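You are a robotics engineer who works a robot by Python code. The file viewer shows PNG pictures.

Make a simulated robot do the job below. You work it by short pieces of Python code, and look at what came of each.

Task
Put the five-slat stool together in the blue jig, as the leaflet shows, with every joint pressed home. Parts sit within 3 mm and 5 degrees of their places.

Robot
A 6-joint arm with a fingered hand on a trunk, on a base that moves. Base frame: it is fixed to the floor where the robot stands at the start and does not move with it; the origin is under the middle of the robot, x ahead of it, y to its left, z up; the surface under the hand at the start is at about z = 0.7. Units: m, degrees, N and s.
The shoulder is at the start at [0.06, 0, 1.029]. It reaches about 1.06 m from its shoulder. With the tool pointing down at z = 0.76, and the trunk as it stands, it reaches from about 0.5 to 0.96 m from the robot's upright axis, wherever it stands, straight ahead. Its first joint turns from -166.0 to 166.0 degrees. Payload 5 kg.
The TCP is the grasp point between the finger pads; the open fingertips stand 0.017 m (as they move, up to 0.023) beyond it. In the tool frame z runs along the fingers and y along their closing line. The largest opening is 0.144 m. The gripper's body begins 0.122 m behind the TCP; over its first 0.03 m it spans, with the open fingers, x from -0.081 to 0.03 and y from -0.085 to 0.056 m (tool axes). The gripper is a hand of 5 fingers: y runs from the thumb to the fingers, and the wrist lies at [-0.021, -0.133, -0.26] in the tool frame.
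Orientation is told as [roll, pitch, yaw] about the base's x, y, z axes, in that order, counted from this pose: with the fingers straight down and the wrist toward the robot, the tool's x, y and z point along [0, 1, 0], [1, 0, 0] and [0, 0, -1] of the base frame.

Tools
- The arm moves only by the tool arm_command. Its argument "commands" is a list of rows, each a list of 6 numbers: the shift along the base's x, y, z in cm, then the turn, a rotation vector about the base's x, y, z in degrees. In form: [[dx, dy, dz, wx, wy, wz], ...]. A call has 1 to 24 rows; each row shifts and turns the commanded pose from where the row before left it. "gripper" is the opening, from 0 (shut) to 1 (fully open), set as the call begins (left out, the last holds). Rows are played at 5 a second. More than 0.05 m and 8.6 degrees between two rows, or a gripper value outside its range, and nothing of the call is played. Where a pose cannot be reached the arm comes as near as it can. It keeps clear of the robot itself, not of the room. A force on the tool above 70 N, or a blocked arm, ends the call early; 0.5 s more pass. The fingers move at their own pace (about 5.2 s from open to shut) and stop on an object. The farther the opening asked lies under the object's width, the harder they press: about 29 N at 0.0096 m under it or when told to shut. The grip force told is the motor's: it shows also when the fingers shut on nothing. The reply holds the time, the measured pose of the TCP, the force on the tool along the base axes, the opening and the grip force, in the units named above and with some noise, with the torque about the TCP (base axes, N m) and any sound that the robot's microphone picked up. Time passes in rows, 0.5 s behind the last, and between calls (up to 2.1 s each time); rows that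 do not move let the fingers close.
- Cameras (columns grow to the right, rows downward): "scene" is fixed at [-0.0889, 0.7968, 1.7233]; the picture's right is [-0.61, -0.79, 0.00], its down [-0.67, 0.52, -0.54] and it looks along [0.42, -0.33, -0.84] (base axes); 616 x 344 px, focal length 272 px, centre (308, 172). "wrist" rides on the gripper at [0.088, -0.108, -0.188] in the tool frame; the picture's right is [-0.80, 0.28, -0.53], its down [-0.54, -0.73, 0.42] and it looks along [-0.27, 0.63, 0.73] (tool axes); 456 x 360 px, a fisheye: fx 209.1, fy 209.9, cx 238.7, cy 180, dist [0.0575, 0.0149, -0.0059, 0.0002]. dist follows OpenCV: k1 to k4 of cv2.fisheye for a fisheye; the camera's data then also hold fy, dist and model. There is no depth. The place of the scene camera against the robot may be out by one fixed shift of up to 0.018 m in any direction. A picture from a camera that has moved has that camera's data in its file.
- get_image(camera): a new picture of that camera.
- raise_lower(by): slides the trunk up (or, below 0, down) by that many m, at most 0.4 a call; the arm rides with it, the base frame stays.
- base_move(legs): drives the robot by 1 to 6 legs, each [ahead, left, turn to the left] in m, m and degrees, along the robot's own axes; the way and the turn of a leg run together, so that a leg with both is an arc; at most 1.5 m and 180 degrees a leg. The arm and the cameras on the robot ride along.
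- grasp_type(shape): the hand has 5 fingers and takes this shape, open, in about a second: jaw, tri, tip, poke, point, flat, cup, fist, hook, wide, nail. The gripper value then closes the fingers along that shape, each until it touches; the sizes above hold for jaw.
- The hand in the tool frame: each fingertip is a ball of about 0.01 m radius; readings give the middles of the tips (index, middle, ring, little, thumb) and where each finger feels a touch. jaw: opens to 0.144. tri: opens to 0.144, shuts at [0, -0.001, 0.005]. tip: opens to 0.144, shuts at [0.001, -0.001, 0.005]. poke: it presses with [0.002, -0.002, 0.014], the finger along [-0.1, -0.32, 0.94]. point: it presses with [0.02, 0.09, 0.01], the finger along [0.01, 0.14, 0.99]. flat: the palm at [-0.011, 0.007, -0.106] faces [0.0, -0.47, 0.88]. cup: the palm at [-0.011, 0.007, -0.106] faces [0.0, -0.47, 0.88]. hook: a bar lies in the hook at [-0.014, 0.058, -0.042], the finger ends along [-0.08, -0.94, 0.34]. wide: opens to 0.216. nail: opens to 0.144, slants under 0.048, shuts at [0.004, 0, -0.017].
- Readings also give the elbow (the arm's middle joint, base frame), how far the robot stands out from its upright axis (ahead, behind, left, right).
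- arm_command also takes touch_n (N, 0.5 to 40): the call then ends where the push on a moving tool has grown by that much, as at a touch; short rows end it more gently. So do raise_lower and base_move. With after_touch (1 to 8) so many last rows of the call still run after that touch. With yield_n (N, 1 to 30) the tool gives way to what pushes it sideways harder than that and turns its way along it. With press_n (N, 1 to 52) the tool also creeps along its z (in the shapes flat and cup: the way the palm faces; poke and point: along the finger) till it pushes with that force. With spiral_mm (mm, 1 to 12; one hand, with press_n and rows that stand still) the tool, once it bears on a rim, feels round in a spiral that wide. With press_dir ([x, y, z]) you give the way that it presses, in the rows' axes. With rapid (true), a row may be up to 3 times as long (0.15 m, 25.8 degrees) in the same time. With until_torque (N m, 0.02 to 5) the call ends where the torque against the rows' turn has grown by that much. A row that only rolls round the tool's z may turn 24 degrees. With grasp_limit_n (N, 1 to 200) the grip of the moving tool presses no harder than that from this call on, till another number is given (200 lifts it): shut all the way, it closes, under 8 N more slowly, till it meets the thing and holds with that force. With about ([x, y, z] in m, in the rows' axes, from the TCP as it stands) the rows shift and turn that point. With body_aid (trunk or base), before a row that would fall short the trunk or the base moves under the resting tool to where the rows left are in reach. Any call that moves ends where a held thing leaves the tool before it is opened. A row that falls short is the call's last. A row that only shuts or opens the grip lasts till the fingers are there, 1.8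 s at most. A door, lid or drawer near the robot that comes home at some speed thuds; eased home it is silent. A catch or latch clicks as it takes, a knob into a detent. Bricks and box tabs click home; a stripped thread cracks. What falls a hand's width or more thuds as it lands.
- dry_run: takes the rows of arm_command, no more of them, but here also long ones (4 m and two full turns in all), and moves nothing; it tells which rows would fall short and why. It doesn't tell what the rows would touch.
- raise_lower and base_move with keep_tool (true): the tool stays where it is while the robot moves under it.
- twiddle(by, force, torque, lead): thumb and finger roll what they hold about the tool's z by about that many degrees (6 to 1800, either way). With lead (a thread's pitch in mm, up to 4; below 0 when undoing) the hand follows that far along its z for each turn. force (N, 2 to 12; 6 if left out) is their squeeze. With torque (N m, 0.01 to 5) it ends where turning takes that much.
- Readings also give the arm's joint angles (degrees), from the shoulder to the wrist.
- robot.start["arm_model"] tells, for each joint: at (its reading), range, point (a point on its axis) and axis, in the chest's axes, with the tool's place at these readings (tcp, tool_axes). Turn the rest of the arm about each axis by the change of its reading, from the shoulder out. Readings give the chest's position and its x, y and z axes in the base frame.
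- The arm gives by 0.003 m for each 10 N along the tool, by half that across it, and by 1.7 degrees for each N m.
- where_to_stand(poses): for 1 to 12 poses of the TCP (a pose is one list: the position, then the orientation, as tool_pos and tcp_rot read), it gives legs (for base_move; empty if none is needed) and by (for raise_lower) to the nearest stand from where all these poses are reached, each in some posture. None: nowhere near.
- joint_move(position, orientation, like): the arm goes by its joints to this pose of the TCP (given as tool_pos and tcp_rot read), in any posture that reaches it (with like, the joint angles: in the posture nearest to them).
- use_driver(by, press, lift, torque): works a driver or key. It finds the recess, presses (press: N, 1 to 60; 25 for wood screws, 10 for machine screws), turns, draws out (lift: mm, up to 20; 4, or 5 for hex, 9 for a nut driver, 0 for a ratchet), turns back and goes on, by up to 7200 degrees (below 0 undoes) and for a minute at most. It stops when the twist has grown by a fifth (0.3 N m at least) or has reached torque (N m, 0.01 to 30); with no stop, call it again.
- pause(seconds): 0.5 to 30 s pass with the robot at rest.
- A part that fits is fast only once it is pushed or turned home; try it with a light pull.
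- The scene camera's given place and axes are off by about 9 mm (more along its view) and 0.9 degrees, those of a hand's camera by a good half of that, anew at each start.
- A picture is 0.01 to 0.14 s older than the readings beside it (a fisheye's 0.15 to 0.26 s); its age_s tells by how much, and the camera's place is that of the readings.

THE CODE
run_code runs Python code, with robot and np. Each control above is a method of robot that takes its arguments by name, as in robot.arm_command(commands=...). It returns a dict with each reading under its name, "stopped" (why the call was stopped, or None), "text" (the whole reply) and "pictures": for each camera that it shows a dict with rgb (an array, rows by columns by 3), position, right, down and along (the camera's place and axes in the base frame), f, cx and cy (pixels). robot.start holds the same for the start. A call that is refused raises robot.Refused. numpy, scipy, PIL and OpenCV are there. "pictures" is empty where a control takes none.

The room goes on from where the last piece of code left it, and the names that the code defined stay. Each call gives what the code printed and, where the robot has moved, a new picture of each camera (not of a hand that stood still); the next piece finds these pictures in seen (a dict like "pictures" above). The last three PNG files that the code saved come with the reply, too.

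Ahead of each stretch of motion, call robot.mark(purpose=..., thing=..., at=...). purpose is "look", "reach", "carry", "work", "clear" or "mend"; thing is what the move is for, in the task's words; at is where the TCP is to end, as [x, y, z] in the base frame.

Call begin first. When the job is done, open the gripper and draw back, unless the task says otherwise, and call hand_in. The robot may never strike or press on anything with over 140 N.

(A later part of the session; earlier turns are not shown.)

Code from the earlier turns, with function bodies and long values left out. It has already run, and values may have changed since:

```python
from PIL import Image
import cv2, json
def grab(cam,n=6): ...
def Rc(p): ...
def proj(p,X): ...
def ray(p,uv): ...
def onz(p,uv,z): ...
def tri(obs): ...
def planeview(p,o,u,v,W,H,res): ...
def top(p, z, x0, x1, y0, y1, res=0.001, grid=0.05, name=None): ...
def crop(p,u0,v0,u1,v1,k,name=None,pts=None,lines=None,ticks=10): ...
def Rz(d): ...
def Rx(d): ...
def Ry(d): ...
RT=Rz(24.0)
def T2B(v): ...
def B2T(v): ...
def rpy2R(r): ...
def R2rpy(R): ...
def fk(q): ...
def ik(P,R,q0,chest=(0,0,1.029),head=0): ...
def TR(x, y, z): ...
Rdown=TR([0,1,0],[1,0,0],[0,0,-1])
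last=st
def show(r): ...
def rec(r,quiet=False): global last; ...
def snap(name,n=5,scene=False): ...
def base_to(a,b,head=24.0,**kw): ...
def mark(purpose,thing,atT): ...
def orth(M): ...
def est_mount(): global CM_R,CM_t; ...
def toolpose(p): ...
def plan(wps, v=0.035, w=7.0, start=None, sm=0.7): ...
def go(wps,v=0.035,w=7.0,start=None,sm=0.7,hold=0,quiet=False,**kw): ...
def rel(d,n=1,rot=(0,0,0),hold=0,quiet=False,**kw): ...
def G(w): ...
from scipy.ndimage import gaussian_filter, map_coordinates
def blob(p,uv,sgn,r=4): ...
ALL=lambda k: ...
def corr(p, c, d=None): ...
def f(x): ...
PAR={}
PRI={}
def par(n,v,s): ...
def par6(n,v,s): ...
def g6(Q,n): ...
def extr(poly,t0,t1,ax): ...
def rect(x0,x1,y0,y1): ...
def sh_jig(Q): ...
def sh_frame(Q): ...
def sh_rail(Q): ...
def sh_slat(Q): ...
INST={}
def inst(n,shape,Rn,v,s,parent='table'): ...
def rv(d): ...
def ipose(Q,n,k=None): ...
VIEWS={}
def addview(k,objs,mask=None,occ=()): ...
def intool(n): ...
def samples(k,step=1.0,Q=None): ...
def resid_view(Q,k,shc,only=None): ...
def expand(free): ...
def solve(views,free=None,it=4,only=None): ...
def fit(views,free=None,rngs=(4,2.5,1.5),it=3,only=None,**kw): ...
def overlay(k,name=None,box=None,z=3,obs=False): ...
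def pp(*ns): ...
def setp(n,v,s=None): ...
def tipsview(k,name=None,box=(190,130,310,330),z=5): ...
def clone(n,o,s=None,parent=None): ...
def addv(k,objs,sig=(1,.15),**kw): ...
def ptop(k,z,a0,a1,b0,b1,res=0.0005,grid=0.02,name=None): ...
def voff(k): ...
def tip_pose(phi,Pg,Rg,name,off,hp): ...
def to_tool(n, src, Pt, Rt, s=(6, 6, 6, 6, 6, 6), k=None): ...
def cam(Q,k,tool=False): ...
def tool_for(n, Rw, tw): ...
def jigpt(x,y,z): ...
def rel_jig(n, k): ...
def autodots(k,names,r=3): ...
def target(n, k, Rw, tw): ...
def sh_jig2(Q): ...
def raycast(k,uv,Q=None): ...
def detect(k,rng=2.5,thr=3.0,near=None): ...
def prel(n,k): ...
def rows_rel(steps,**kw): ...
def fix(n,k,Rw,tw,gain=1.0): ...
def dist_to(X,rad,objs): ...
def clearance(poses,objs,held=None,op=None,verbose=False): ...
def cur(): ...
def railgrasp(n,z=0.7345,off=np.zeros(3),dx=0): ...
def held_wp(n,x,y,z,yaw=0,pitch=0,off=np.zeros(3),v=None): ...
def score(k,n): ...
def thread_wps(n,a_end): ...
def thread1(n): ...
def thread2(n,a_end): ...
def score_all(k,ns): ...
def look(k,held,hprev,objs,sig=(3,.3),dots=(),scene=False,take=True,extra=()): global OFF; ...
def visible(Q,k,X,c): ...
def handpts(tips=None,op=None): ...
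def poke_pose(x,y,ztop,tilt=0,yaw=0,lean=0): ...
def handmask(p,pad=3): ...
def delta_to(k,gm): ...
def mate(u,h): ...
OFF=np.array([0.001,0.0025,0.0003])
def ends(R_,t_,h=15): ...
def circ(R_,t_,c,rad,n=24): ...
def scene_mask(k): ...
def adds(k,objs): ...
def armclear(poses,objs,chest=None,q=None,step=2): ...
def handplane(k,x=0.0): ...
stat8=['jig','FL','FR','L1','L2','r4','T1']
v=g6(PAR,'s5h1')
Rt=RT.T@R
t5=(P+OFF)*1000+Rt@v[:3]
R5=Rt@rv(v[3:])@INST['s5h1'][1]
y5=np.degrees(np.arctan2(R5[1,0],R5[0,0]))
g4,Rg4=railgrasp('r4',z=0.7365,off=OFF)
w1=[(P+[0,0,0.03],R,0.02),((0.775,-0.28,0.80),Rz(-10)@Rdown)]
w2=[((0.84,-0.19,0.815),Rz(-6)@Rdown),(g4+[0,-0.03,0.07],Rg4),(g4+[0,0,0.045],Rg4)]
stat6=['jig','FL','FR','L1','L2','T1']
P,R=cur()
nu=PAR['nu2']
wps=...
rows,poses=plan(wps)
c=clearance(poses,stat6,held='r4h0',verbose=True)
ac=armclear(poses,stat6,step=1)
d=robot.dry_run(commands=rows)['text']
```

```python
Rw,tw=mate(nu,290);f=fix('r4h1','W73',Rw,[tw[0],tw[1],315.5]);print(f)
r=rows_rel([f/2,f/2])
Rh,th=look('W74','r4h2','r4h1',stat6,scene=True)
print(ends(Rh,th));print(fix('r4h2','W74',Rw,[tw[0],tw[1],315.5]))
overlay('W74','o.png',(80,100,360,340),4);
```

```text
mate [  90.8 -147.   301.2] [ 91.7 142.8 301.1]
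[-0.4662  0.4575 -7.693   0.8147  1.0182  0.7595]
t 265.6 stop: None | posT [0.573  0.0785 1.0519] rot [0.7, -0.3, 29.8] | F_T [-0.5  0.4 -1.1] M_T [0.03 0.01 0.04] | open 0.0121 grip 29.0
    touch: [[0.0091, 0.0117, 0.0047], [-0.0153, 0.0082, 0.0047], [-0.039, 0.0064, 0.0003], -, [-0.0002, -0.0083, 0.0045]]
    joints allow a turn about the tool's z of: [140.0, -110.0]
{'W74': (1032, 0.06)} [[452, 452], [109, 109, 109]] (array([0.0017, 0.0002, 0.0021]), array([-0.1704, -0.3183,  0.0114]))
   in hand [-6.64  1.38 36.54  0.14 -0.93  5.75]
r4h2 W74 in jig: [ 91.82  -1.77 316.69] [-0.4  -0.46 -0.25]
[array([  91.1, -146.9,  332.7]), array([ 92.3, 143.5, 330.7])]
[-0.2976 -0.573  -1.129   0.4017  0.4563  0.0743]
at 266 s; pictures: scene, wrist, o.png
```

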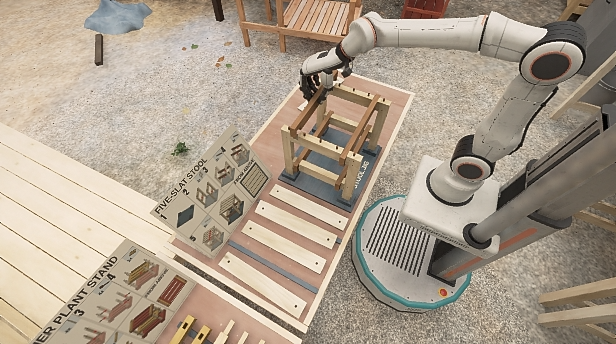

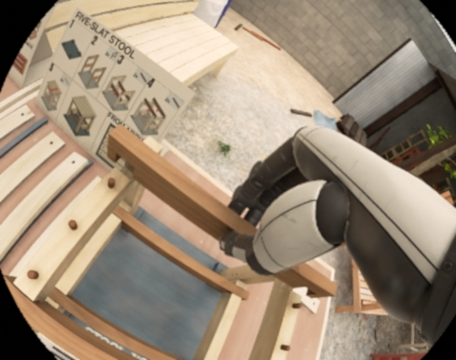

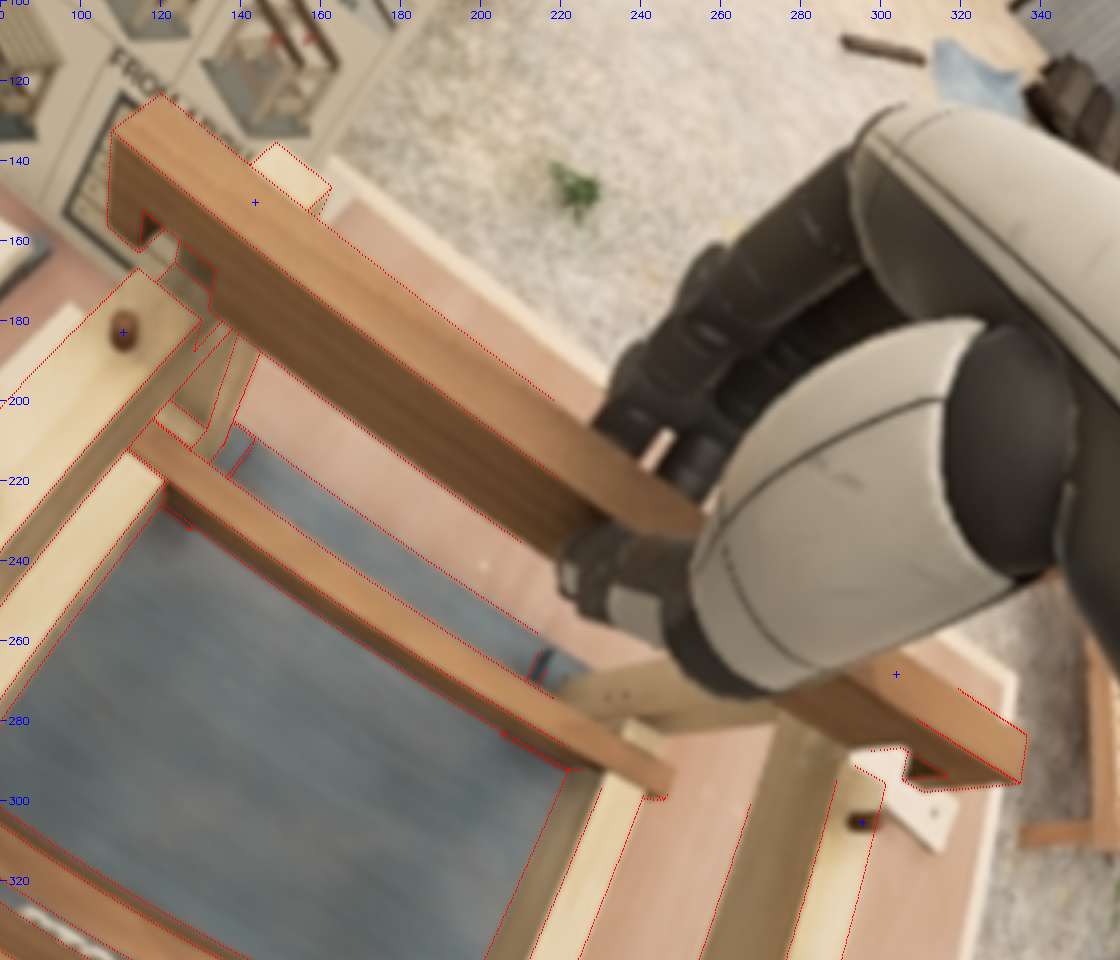

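```python
r=rows_rel([(-0.3,-0.3,-3,0.3,0.35,0.05)]+[(0,0,-5)]*9+[(0,0,-2.5),(0,0,-2),(0,0,-2)],touch_n=6)
Rh,th=look('W75','r4h3','r4h2',stat6,scene=True)
print(ends(Rh,th,0))
overlay('W75','o.png',(80,80,380,340),4);
```

```text
t 268.6 stop: stopped in row 13: the force on the tool changed by as much as was asked; the commanded pose now lies on the row's line, as far along as the tool got | posT [0.5726 0.0782 1.0036] rot [0.8, 0.3, 29.6] | F_T [1.5 0.1 0.4] M_T [-0.1   0.04 -0.01] | open 0.012 grip 28.7
    touch: [[0.0091, 0.0098, 0.0045], [-0.0152, 0.0084, 0.0054], [-0.0379, 0.0059, -0.0011], -, [-0.0004, -0.0102, 0.0037]]
    joints allow a turn about the tool's z of: [0.0, -110.0]
    stopped in row 13: the force on the tool changed by as much as was asked; the commanded pose now lies on the row's line, as far along as the tool got
{'W75': (987, 0.06)} [[464, 464], [81, 81, 76]] (array([ 0.0013,  0.0012, -0.0007]), array([0.1572, 0.0019, 0.107 ]))
   in hand [-6.71  1.39 36.78 -0.2  -0.9   5.64]
r4h3 W75 in jig: [ 90.84  -2.24 265.42] [-0.01  0.03 -0.14]
[array([  90.5, -147.4,  265.5]), array([ 91.2, 143. , 265.4])]
at 269 s; pictures: scene, wrist, o.png
```

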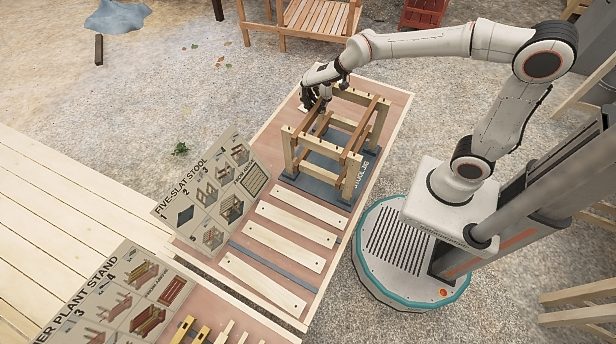

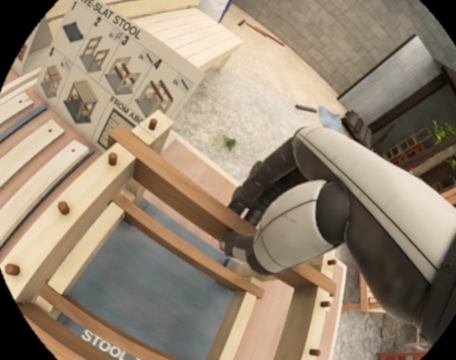

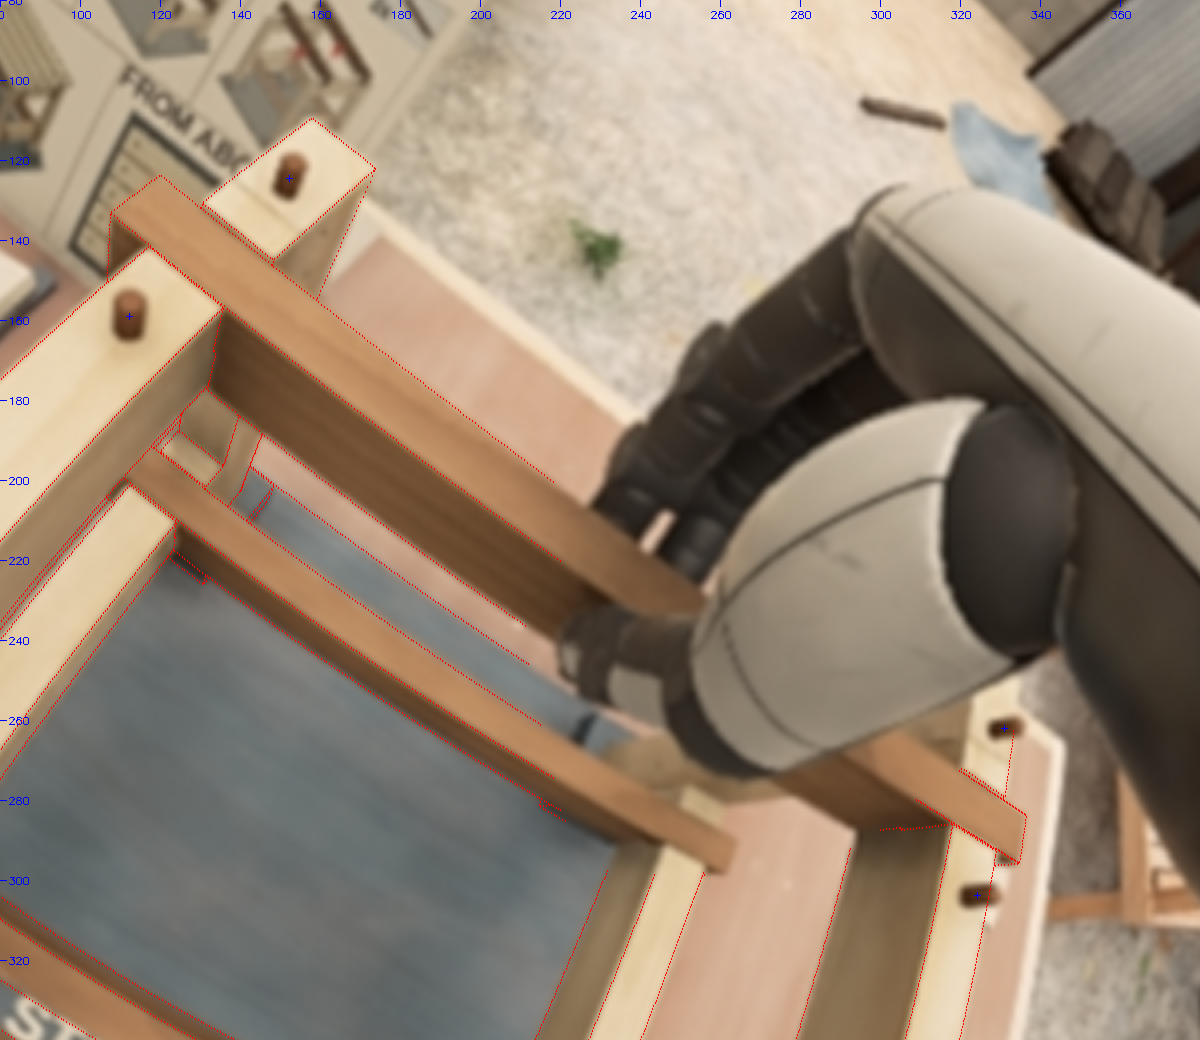

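```python
P,R=cur()
mark('work','last top rail',P)
r=rel([0,0,0],1,hold=5,press_n=20,press_dir=[0,0,-1])
print(r['text'][-200:])
Rh,th=look('W76','r4h4','r4h3',stat6)
print(ends(Rh,th,0))
print(INST['T1'][1],INST['T1'][2],g6(PAR,'T1'),[PRI['T1.%d'%i] for i in range(6)])
```

```text
t 270.2 stop: None | posT [0.5719 0.0773 1.0016] rot [0.7, -0.2, 29.7] | F_T [-2.3  1.5 17.4] M_T [0.03 0.01 0.08] | open 0.0134 grip 28.7
    mean force: [-1.08, 1.3, 14.53]
    touch: [[0.0095, 0.0112, 0.0041], [-0.0146, 0.0086, 0.005], [-0.0377, 0.0061, -0.0003], -, [0.0005, -0.0087, 0.0048]]
    joints allow a turn about the tool's z of: [0.0, -110.0]
ng: [-0.0614, 0.0369, 24.4]
stands out: [0.691, 0.319, 0.319, 0.319]
chest position: [-0.0648, 0.0364, 1.029]
chest axes: [[0.9099, 0.4149, 0.0003], [-0.4149, 0.9099, -0.0004], [-0.0004, 0.0003, 1.0]]
{'W76': (990, 0.06)} [[467, 467], [82, 82, 82]] (array([0.0006, 0.0019, 0.001 ]), array([ 0.1244, -0.1241, -0.0503]))
   in hand [-6.42  1.37 35.66  0.3  -0.82  5.62]
r4h4 W76 in jig: [ 90.93  -2.63 265.39] [-0.05  0.02 -0.13]
[array([  90.6, -147.8,  265.5]), array([ 91.3, 142.6, 265.3])]
[[1. 0. 0.]
 [0. 1. 0.]
 [0. 0. 1.]] jig [-92.5409  -2.1793 265.6472  -0.0526  -0.0659  -0.15  ] [(-92.5, 1.0), (-1.0, 2.0), (266.2, 3.0), (0.0, 2.0), (0.0, 2.0), (-0.1, 0.25)]
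at 270 s; pictures: scene, wrist
```

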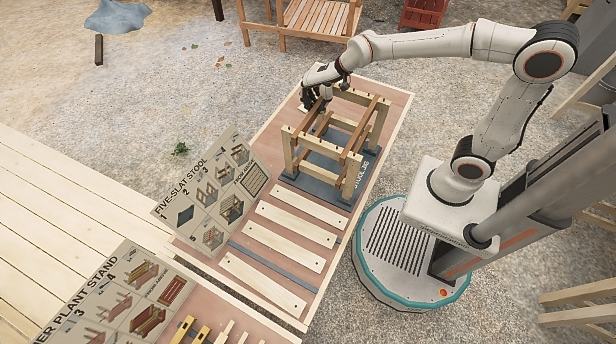

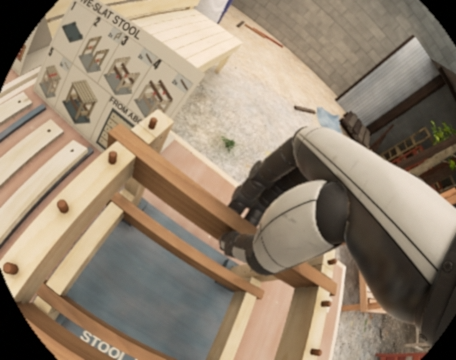

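```python
inst('T2',sh_rail,np.eye(3),[90.9,-2.4,265.5,0,0,-0.14],[1,2,2,2,2,.25],'jig')
stat7=stat6+['T2']
def slatgrasp(n,z=0.7175,off=np.zeros(3),yaw0=0):
    R_,t_=ipose(PAR,n);g=t_/1000-off;g[2]=z
    return g,Rz(PAR[n+'.5']+yaw0)@Rdown
P,R=cur()
g5,Rg5=slatgrasp('s5b',off=np.array([0.0013,0.0035,0]));print(g5)
w1=[(P+[0,0,0.055],R),((0.61,-0.07,1.085),Rdown)]
w2=[((0.70,-0.27,1.05),Rg5),(g5+[0,0,0.2],Rg5),(g5+[0,0,0.035],Rg5)]
rows,poses=plan(w1+w2);c=clearance(poses[2:],stat7,op=0.07,verbose=True);print(min(o[0] for o in armclear(poses,stat7,step=1)))
d=robot.dry_run(commands=rows)['text'];print(d)
mark('clear','last top rail',w1[-1][0])
r=rows_rel([(0,0,5),(0,0,3.5),(0,0,0),(0,0,0)],gripper=G(0.04))
r=go(w1)
mark('reach','first slat',g5)
r=rec(robot.grasp_type(shape='tip'))
r=go(w2,gripper=G(0.070))
look('W77',None,None,stat7,dots=[])
VIEWS['W77']['objs'].append('s5b');fit(['W77'],['s5b'],rngs=(8,5,3,1.5),only=['s5b']);autodots('W77',['s5b']);print(fit(['W77'],['s5b','vW77'],rngs=(2,1.5)));pp('s5b');print(voff('W77'))
overlay('W77','o.png',(0,0,456,360),3);
print(delta_to('W77',slatgrasp('s5b')[0]),last['fingertips'])
```

```text
[ 0.7287 -0.3213  0.7175]
hand clearance (26.1, 'T2', 0) at row 0.0 pt [0.009 0.045 0.005 0.01 ]
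[26.1, 40.0, 44.0, 46.3, 49.7, 52.5, 51.7, 50.8, 63.1, 85.5, 112.0, 140.2, 162.9, 177.2, 167.3, 149.2, 133.3, 117.3, 104.4, 99.5, 99.5, 99.9, 100.9] []
(93.5, 'T1')
every row is in reach
fingertips at the last pose, as now bent (base frame): [[0.812, 0.015, 0.737], [0.815, -0.01, 0.737], [0.817, -0.033, 0.742], [0.822, -0.053, 0.759], [0.779, 0.001, 0.738]]
t 271.5 stop: None | posT [0.5716 0.0773 0.9996] rot [0.9, 0.3, 29.7] | F_T [-0.3  0.3  0.7] M_T [0.01 0.01 0.01] | open 0.0388 grip 0.1
    mean force: [0.46, 0.2, 0.12]
    joints allow a turn about the tool's z of: [0.0, -110.0]
t 273.8 stop: None | posT [ 0.6099 -0.0708  1.0854] rot [0.1, 0.0, 24.2] | F_T [-0.3 -0.4  0.1] M_T [-0.03  0.01 -0.01] | open 0.0408 grip 0.0
    joints allow a turn about the tool's z of: [130.0, -90.0]
t 274.7 stop: None | posT [ 0.6098 -0.0706  1.0856] rot [0.0, 0.0, 24.2] | F_T [ 1.2  0.7 -0.3] M_T [-0.03 -0.04 -0.02] | open 0.1362 grip 0.1
t 280.5 stop: None | posT [ 0.7294 -0.323   0.7504] rot [0.1, 0.1, 10.9] | F_T [ 0.8 -0.9 -0.5] M_T [-0.01 -0.02 -0.02] | open 0.0653 grip 0.1
    joints allow a turn about the tool's z of: [0.0, -40.0]
{'W77': (35, 0.09)} [[33, 33]] (array([ 0.0006,  0.002 , -0.0007]), array([0.0974, 0.0048, 0.0293]))
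W77 s5b 1 [-0.1 -0. ]
{'W77': (252, 0.06)}

 s5b [ 729.66 -317.66    0.      0.      0.    -12.62] [0.94 0.48 0.   0.   0.   0.26] 
(array([0.0003, 0.0016, 0.0009]), array([ 0.0503, -0.217 ,  0.01  ]))
[  0.195    2.5994 -34.3293] [[0.0001, 0.0447, 0.0061], [-0.0122, -0.0048, -0.0672], [-0.0355, -0.0103, -0.0782], [-0.0518, -0.0115, -0.0884], [0.0004, -0.0458, 0.0058]]
at 281 s; pictures: scene, wrist, o.png
```

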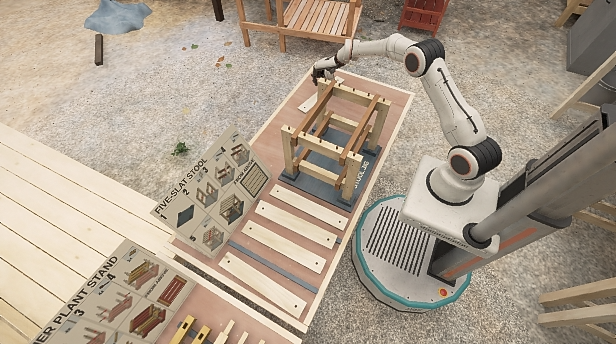

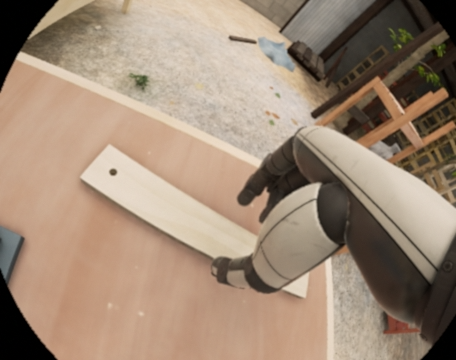

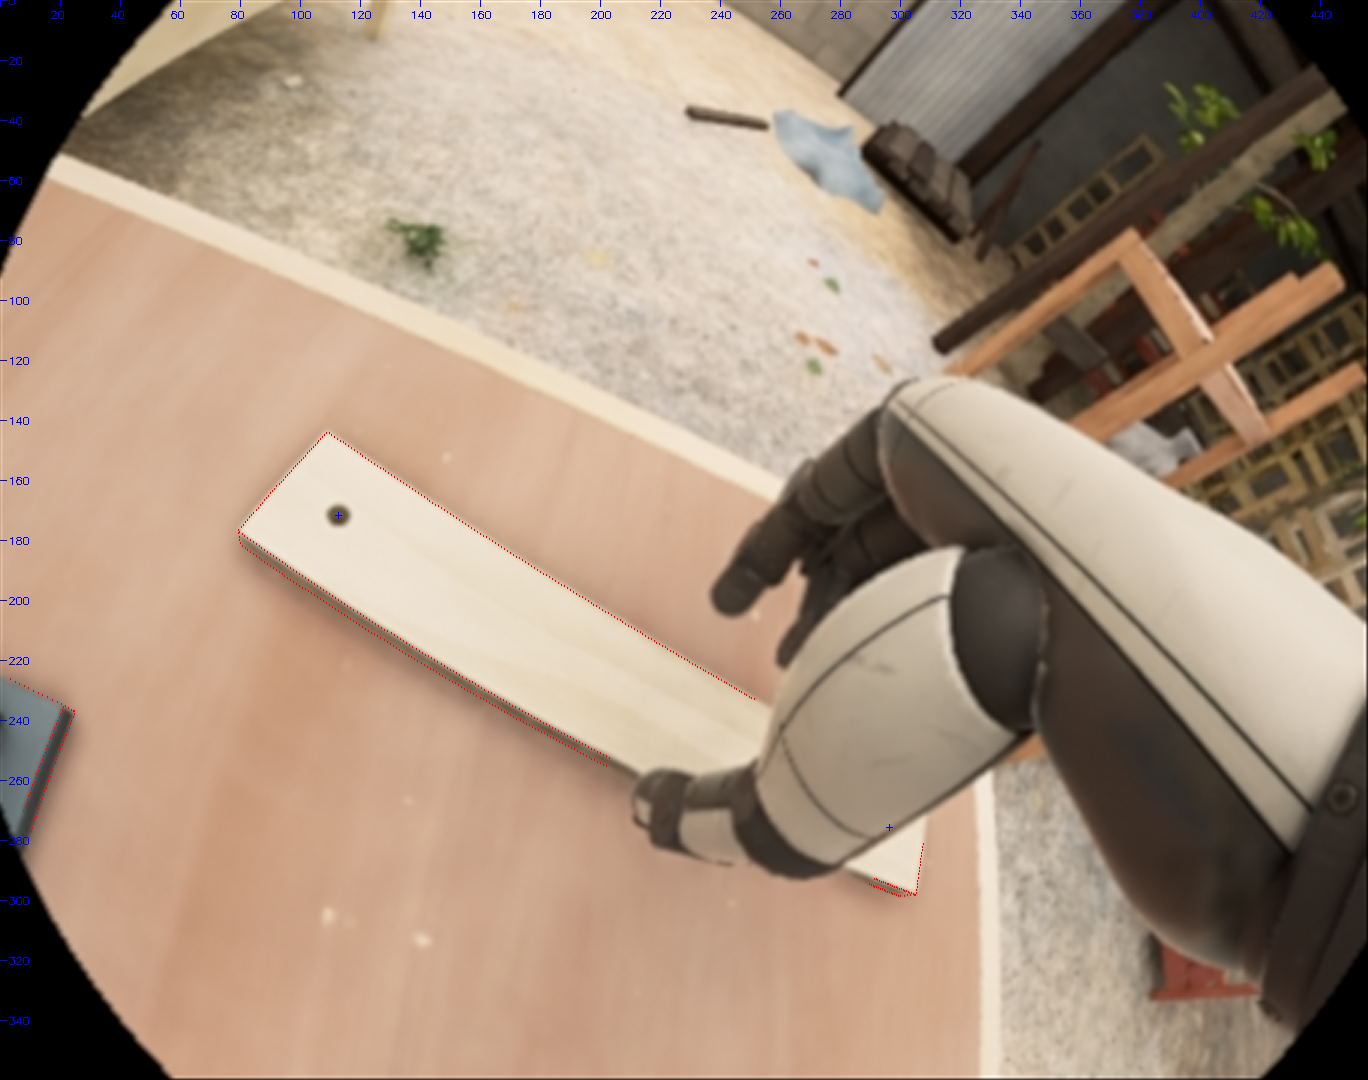

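```python
r=rows_rel([(0.2,1.3,-14,0,0,0.3),(0,0.8,-12,0,0,0.2),(0,0,-5),(0,0,-2.5),(0,0,-2),(0,0,-2)],touch_n=3)
r=rel([0,0,0],1,gripper=0,hold=1,press_n=3,press_dir=[0,0,-1],grasp_limit_n=20)
print(last['fingertips'],last.get('touch'))
look('W78','s5h2','s5h1',stat7,dots=['s5h2'])
overlay('W78','o.png',(20,50,400,340),3);
```

```text
t 283.0 stop: stopped in row 6: the force on the tool changed by as much as was asked; the commanded pose now lies on the row's line, as far along as the tool got | posT [ 0.7284 -0.3184  0.7176] rot [0.1, 0.2, 11.5] | F_T [-0.7  0.1  0.2] M_T [ 0.03 -0.    0.01] | open 0.0691 grip 0.1
    touch: [-, -, -, -, [0.0048, -0.0523, 0.018]]
    joints allow a turn about the tool's z of: [0.0, -40.0]
    stopped in row 6: the force on the tool changed by as much as was asked; the commanded pose now lies on the row's line, as far along as the tool got
t 285.0 stop: None | posT [ 0.7289 -0.3185  0.7177] rot [0.1, 0.1, 11.5] | F_T [-0.8  0.1  2.4] M_T [-0.02 -0.05  0.02] | open 0.0503 grip 20.1
    mean force: [-0.43, -0.38, 2.91]
    touch: [[0.0009, 0.0302, 0.007], -, -, -, [-0.0001, -0.0281, 0.0065]]
    joints allow a turn about the tool's z of: [0.0, -40.0]
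[[-0.0004, 0.0351, 0.0051], [-0.0124, -0.0062, -0.0803], [-0.0351, -0.009, -0.0896], [-0.0517, -0.0075, -0.0975], [-0.0001, -0.0361, 0.004]] [[0.0009, 0.0302, 0.007], None, None, None, [-0.0001, -0.0281, 0.0065]]
W78 s5h2 1 [ 1.  -0.2]
{'W78': (265, 0.05)} [[23, 23], [63, 63, 113]] (array([ 0.0004,  0.003 , -0.0009]), array([ 0.0954,  0.0223, -0.0188]))
   in hand [-2.45  1.8  16.87  0.35 -0.2  -0.07]
s5h2 W78 in jig: [ 245.58 -394.69   -0.68] [  0.09   0.52 -12.8 ]
at 285 s; pictures: scene, wrist, o.png
```

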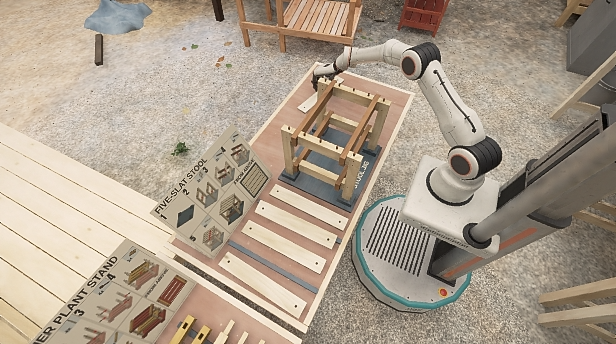

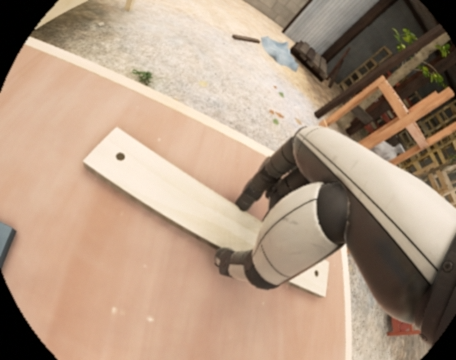

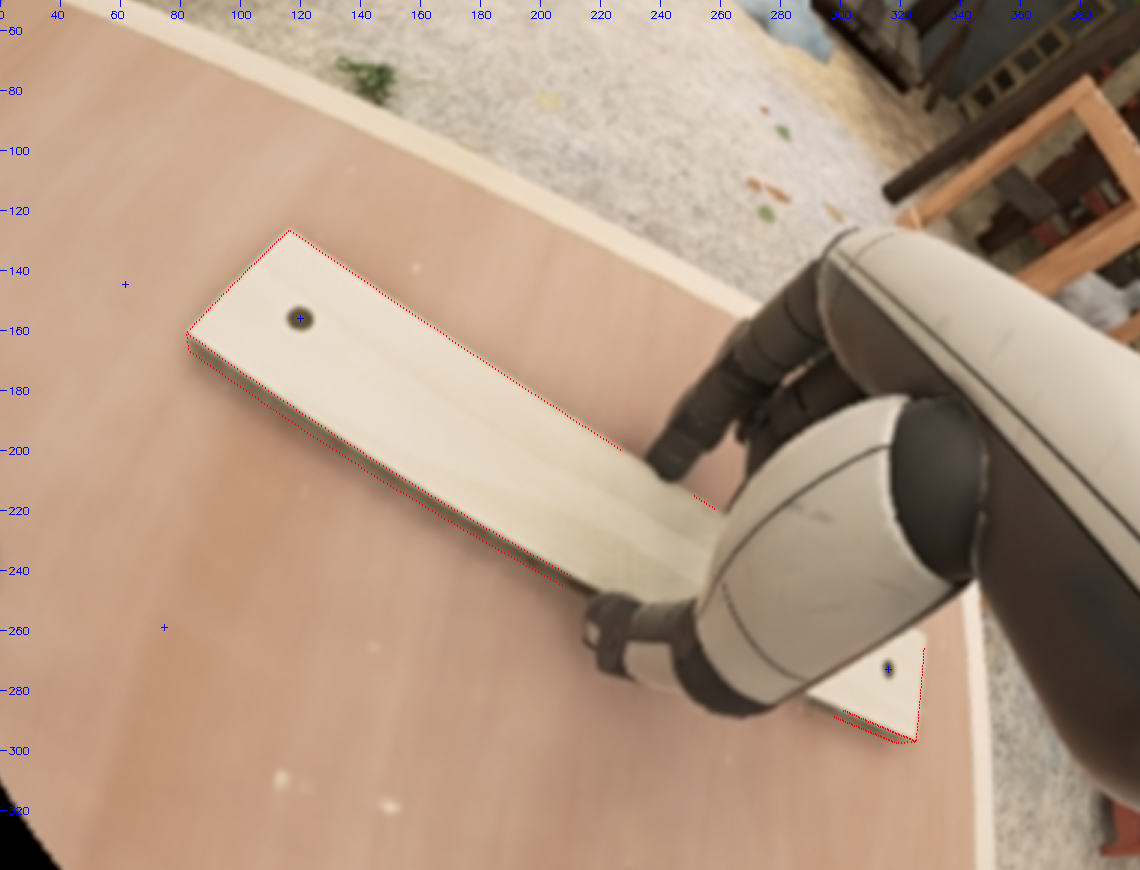

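```python
print({k:round(v,2) for k,v in PAR.items() if '.' not in k})
pp('FL','FR','jig')
```

```text
{'zt': np.float64(700.61), 'Wc': np.float64(264.41), 'Lc': np.float64(290.41), 'si_a': np.float64(37.56), 'si_b': np.float64(27.49), 'so_a': np.float64(64.07), 'so_b': np.float64(54.02), 'jt': np.float64(10.9), 'jh': np.float64(36.42), 'ja': np.float64(350.69), 'jb': np.float64(380.76), 'lw': np.float64(35.46), 'th': np.float64(25.23), 'H': np.float64(299.62), 'h1': np.float64(84.92), 'rh': np.float64(45.46), 'rh2': np.float64(45.4), 'nu': np.float64(91.76), 'nw': np.float64(20.19), 'nd': np.float64(22.94), 'nu2': np.float64(91.78), 'nd2': np.float64(22.96), 'dp': np.float64(61.0), 'dl': np.float64(11.0), 'RL': np.float64(343.65), 'Rh': np.float64(45.13), 'Rt': np.float64(18.35), 'Rn': np.float64(26.96), 'Rd': np.float64(22.89), 'SL': np.float64(343.78), 'Sw': np.float64(55.9), 'St': np.float64(11.69), 'eb': np.float64(-0.16), 'wf': np.float64(-3.76), 'wf2': np.float64(2.55), 'wk': np.float64(0.15), 'wcx': np.float64(0.84), 'wcy': np.float64(0.14)}

 FL [ -0.11 144.64  11.13   0.32  -0.    -0.12] [0.37 0.28 0.25 0.07 0.07 0.05] 
 FR [  -1.12 -145.58   11.21    0.22    0.03   -0.17] [0.46 0.78 0.67 0.17 0.1  0.15] 
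 jig [484.37  75.99   0.     0.     0.     0.19] [0.79 0.79 0.   0.   0.   0.1 ]
at 285 s; pictures: none, as the robot has not moved
```

```python
def ring(c,R_,t_,p,r,n=28):
    th=np.linspace(0,2*np.pi,n,endpoint=False)
    return proj(c,((np.array(p)+np.c_[r*np.cos(th),r*np.sin(th),0*th])@R_.T+t_)/1000)
def dowelview(k,items,name='d.png',z=12,h=14,dl=11.0,slats=()):
    c=cam(PAR,k);tiles=[]
    for f_,j in items:
        R_,t_=ipose(PAR,f_);p=np.array([j*PAR['dp'],0,PAR['H']]);q=proj(c,((p+[0,0,6])@R_.T+t_)[None]/1000)[0]
        u0,v0=int(q[0])-h,int(q[1])-h;im=crop(VIEWS[k]['p'],u0,v0,u0+2*h,v0+2*h,z,ticks=0)
        for pts,col in [(ring(c,R_,t_,p,4),(255,0,0)),(ring(c,R_,t_,p+[0,0,dl],4),(0,255,0))]:
            for a in pts: cv2.circle(im,(int(round((a[0]-u0)*z)),int(round((a[1]-v0)*z))),1,col,-1)
        for s_ in slats:
            Rs_,ts_=ipose(PAR,s_,k);cs=cam(PAR,k,intool(s_))
            for e in(-1,1):
                for a in ring(cs,Rs_,ts_,[0,e*PAR['Lc']/2,PAR['St']],4.5): cv2.circle(im,(int(round((a[0]-u0)*z)),int(round((a[1]-v0)*z))),1,(0,100,255),-1)
        cv2.putText(im,'%s %s %d'%(k,f_,j),(3,12),0,0.45,(0,0,255),1);tiles.append(im)
    while len(tiles)%4: tiles.append(tiles[0]*0)
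    im=np.vstack([np.hstack(tiles[i:i+4]) for i in range(0,len(tiles),4)])
    if name: Image.fromarray(im).save(name)
    return im
dowelview('W76',[('FL',2),('FL',1),('FL',0),('FL',-1),('FR',2),('FR',1),('FR',0)]);
```

```text
at 285 s; pictures: d.png
```

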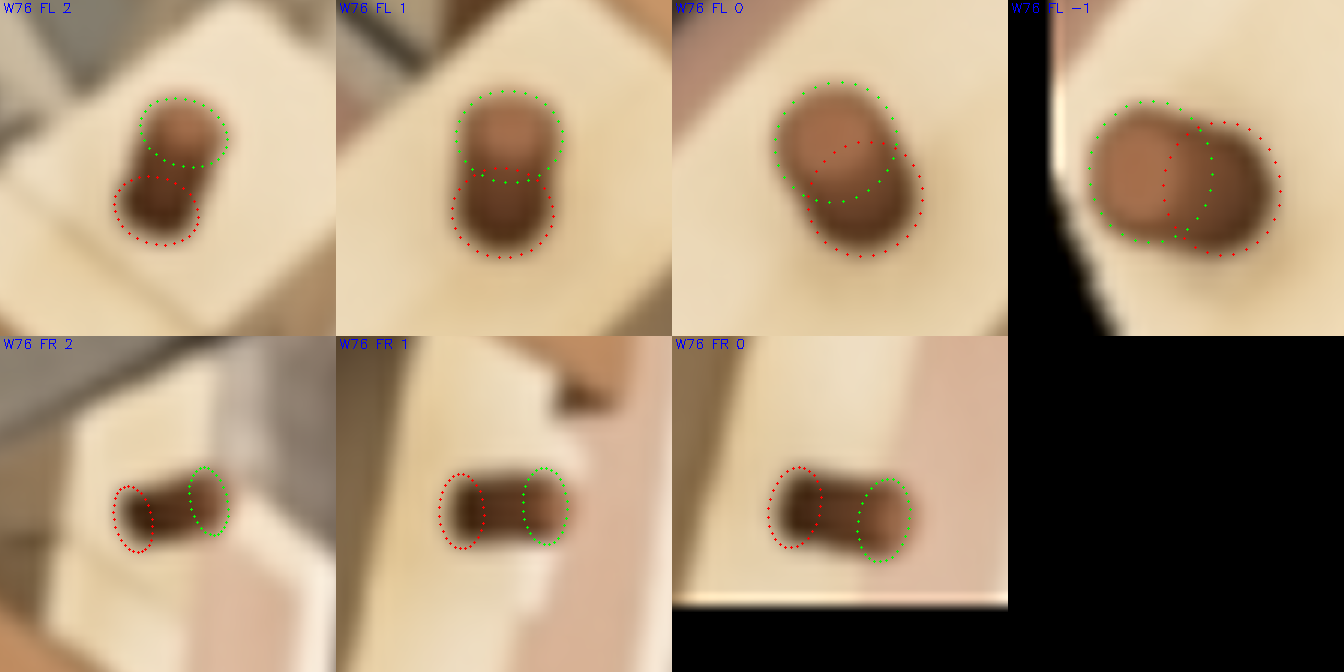

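```python
P,R=cur();OFF=np.array([0.0013,0.0012,0.0008])
wps=[(P+[0,0,0.02],R,0.012),(P+[0,0,0.20],R),held_wp('s5h2',225,-290,352,yaw=-8,off=OFF),held_wp('s5h2',135,-40,365,off=OFF),held_wp('s5h2',121.5,-2,355,off=OFF,v=0.025),held_wp('s5h2',121.5,-2,335,off=OFF,v=0.015)]
rows,poses=plan(wps,v=0.032)
c=clearance(poses,stat7,held='s5h2',verbose=True);ac=armclear(poses,stat7,step=1);print(min(o[0] for o in ac),ac[-1],len(rows))
d=robot.dry_run(commands=plan(wps,v=0.06)[0])['text'];print(d)
if 'every row' in d and min(c)>15:
    mark('carry','first slat',held_wp('s5h2',121.5,-2,311,off=OFF)[0])
    r=go(wps,v=0.032)
    Rh,th=look('W79','s5h3','s5h2',stat7,dots=['s5h3'],scene=True)
    overlay('W79','o.png',(0,0,456,360),3)
    Rw,tw=mate(122,311);print(ends(Rh,th,0))
```

```text
hand clearance (23.2, 'T2', 62) at row 27.0 pt [-0.    -0.036  0.004  0.013]
held clearance (23.4, 'FL', 93) at row 27.0
[100.3, 100.3, 100.2, 99.8, 97.9, 97.9, 100.3, 110.0, 124.1, 136.2, 146.6, 160.4, 155.5, 142.3, 127.8, 108.9, 84.8, 62.5, 48.9, 47.2, 49.9, 52.3, 51.8, 50.7, 45.7, 36.3, 26.8, 23.2] [86.8, 86.8, 86.8, 89.1, 99.3, 117.7, 124.7, 124.6, 123.0, 115.8, 104.1, 93.3, 84.3, 75.8, 71.8, 66.9, 58.1, 50.6, 47.2, 47.5, 49.0, 50.5, 51.8, 50.9, 45.9, 36.5, 27.0, 23.4]
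(76.5, 'T1') ((252.0, 'T1'), 0, [1, 1, 0, 104, -10, 43, -12]) 27
every row is in reach
fingertips at the last pose, as now bent (base frame): [[0.551, 0.328, 1.045], [0.518, 0.3, 1.13], [0.525, 0.278, 1.14], [0.533, 0.263, 1.147], [0.487, 0.299, 1.045]]
t 288.4 stop: None | posT [ 0.7088 -0.215   1.0539] rot [0.3, -0.4, 15.6] | F_T [-0.1 -0.2 -0.8] M_T [-0.01  0.03  0.  ] | open 0.0501 grip 20.2
    touch: [[0.0004, 0.0288, 0.0051], -, -, -, [0.0004, -0.0282, 0.0062]]
    joints allow a turn about the tool's z of: [90.0, -40.0]
t 291.5 stop: None | posT [0.6029 0.0752 1.0527] rot [0.3, -0.4, 24.1] | F_T [-0.3  0.5 -1.1] M_T [-0.01 -0.01 -0.04] | open 0.0501 grip 19.7
    touch: [[0.0005, 0.0282, 0.0045], -, -, -, [-0.0001, -0.0275, 0.0055]]
    joints allow a turn about the tool's z of: [130.0, -110.0]
W79 s5h3 1 [ 1.2 -0.1]
{'W79': (827, 0.06)} [[354, 354], [80, 88, 88]] (array([0.0001, 0.0007, 0.0001]), array([0.1844, 0.0755, 0.1995]))
   in hand [-2.49  0.45 13.62  0.49 -1.49  0.45]
s5h3 W79 in jig: [120.24  -1.92 337.07] [-0.9   0.22 -0.36]
   mate [ 121.  -147.2  322.1] [121.9 142.6 322.1]
[array([ 119.3, -147.1,  339.4]), array([121.2, 143.3, 334.8])]
at 291 s; pictures: scene, wrist, o.png
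```

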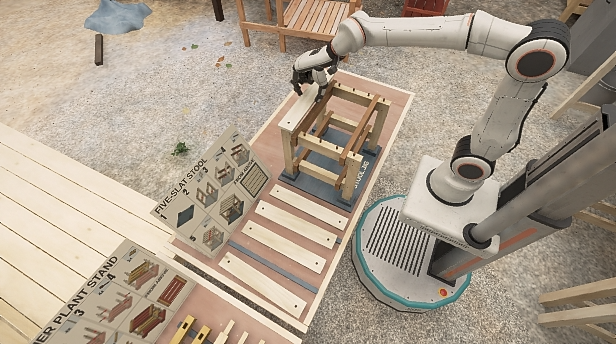

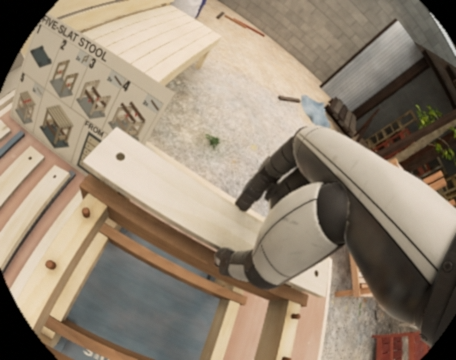

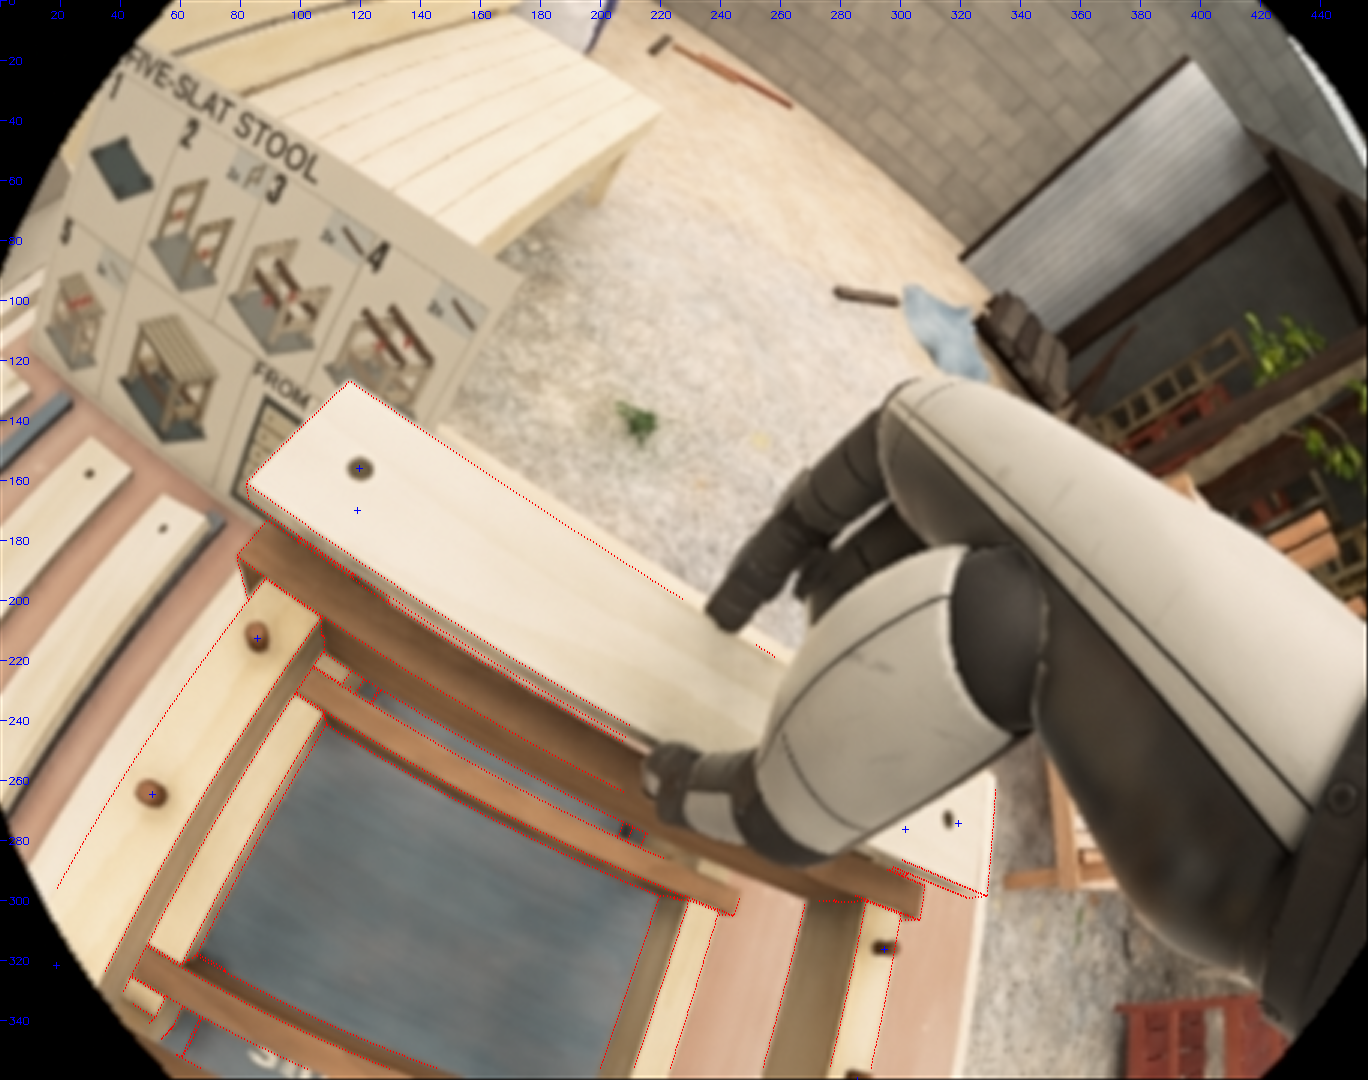

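```python
def holes(k,n,r=5):
    v=VIEWS[k];v['dots']=[d for d in v['dots'] if d[0]!=n]
    c=cam(PAR,k,intool(n));R_,t_=ipose(PAR,n,k);q=proj(c,(INST[n][0](PAR)[2]@R_.T+t_)/1000);g=gaussian_filter(v['p']['rgb'].mean(2),1.0);out=[]
    for j in range(2):
        u0,v0=q[j].round().astype(int)
        w=(g-gaussian_filter(g,3))[v0-r:v0+r+1,u0-r:u0+r+1];iy,ix=np.unravel_index(w.argmin(),w.shape)
        if 0<iy<2*r and 0<ix<2*r and w.min()<-10:
            uv=blob(v['p'],np.array([u0-r+ix,v0-r+iy],float),-1,7 if q[j,0]<240 else 4);v['dots'].append((n,j,uv));out.append(uv.round(2))
    return out
clone('s5h3','s5h2')
print(holes('W78','s5h2'),holes('W79','s5h3'),holes('W69','s5h1'))
for k,n in(('W78','s5h2'),('W69','s5h1')):
    c=cam(PAR,k,True);R_,t_=ipose(PAR,n,k);print(proj(c,(INST[n][0](PAR)[2]@R_.T+t_)/1000).round(2))
```

```text
[array([315.96, 272.73]), array([122., 156.])] [array([315.89, 272.82]), array([122., 156.])] [array([315.6 , 270.22]), array([124., 151.])]
[[316.09 273.16]
 [119.97 156.16]]
[[315.66 270.08]
 [122.59 150.07]]
at 291 s; pictures: none, as the robot has not moved
```

```python
from scipy.ndimage import map_coordinates
def holes(k,n,r=6,verbose=False):
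    v=VIEWS[k];v['dots']=[d for d in v['dots'] if d[0]!=n]
    c=cam(PAR,k,intool(n));R_,t_=ipose(PAR,n,k);D=INST[n][0](PAR)[2];q=proj(c,(D@R_.T+t_)/1000);g0=v['p']['rgb'].astype(float).mean(2);out=[];Hh,Ww=g0.shape
    for j in range(2):
        if not(r+3<q[j,0]<Ww-r-4 and r+3<q[j,1]<Hh-r-4): continue
        E=ring(c,R_,t_,D[j],4.5,24)-q[j];rad=np.sqrt(np.linalg.norm(E,axis=1).min()*np.linalg.norm(E,axis=1).max())
        u0,v0=q[j].round().astype(int);w=(gaussian_filter(g0,rad*0.7)-gaussian_filter(g0,rad*1.4))[v0-r:v0+r+1,u0-r:u0+r+1];iy,ix=np.unravel_index(w.argmin(),w.shape)
        if not(0<iy<2*r and 0<ix<2*r and w.min()<-12): continue
        uv=np.array([u0-r+ix,v0-r+iy],float);T=np.roll(E,-1,0)-np.roll(E,1,0);N=np.c_[T[:,1],-T[:,0]];N/=np.linalg.norm(N,axis=1)[:,None];N*=np.sign((N*E).sum(1))[:,None];d=np.arange(-1.5,2.51,0.1)
        for _ in range(4):
            pts=uv+E[:,None]+N[:,None]*d[None,:,None];pr=map_coordinates(g0,[pts[...,1],pts[...,0]],order=3);gr=np.maximum(np.gradient(pr,axis=1),0)**3
            o=(gr*d).sum(1)/(gr.sum(1)+1e-9);x=np.linalg.lstsq(np.c_[N,np.ones(len(N))],o,rcond=None)[0];uv=uv+x[:2]
        v['dots'].append((n,j,uv));out.append((j,uv.round(2).tolist(),round(4.5*2*(1+x[2]/rad),1)))
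    return out
def hres(k,n):
    c=cam(PAR,k,intool(n));R_,t_=ipose(PAR,n,k);q=proj(c,(INST[n][0](PAR)[2]@R_.T+t_)/1000)
    return [(d[2]-q[d[1]]).round(2).tolist() for d in VIEWS[k]['dots'] if d[0]==n]
def looks(k,held,hprev,objs,s=(2,2,0.7,1.0,3,3),take=True,scene=False,extra=(),sig=(3,.3)):
    global OFF
    if take: snap(k,scene=scene)
    clone(held,hprev,s=s);addv(k,objs+[held],sig=sig)
    v0=Rc(cam(PAR,k))@OFF*1000
    for i in range(3): setp('v%s.%d'%(k,i),v0[i])
    h=holes(k,held);solve([k],[held],4)
    names=expand(['v'+k]);x0={n:PAR[n] for n in names};res=[]
    for rg in[(4,2.5,1.5),(9,6,4,2.5,1.5)]:
        PAR.update(x0);fit([k],['v'+k],rngs=rg,it=2,only=objs);res.append((score_all(k,objs),{n:PAR[n] for n in names}))
    PAR.update(max(res,key=lambda x:x[0])[1])
    o=fit([k],['v'+k,held]+list(extra),rngs=(2,1.5,1.2));OFF=0.5*OFF+0.5*voff(k)[0]
    print(o,[round(x[0]) for x in res],voff(k));print('   holes',h,hres(k,held));print('   in hand',g6(PAR,held).round(2))
    if extra: pp(*extra)
    R_,t_=prel(held,k);print('   ends',ends(R_,t_,0));return R_,t_
Rh,th=looks('W79','s5h3','s5h2',stat7,take=False)
overlay('W79','o.png',(20,100,380,360),3.5);Rw,tw=mate(122,311)
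```

```text
{'W79': (815, 0.06)} [354, 354] (array([0.0001, 0.0007, 0.0001]), array([0.1853, 0.0771, 0.203 ]))
   holes [(0, [315.97, 273.0], np.float64(7.7)), (1, [120.04, 156.21], np.float64(8.8))] [[-1.11, -0.48], [0.08, 0.01]]
   in hand [-2.47  1.46 16.01  0.34 -0.65  0.11]
s5h3 W79 in jig: [121.27  -1.88 334.68] [-0.05  0.07 -0.01]
   ends [array([ 121.2, -147.1,  334.8]), array([121.3, 143.3, 334.5])]
   mate [ 121.  -147.2  322.1] [121.9 142.6 322.1]
at 291 s; pictures: o.png
```

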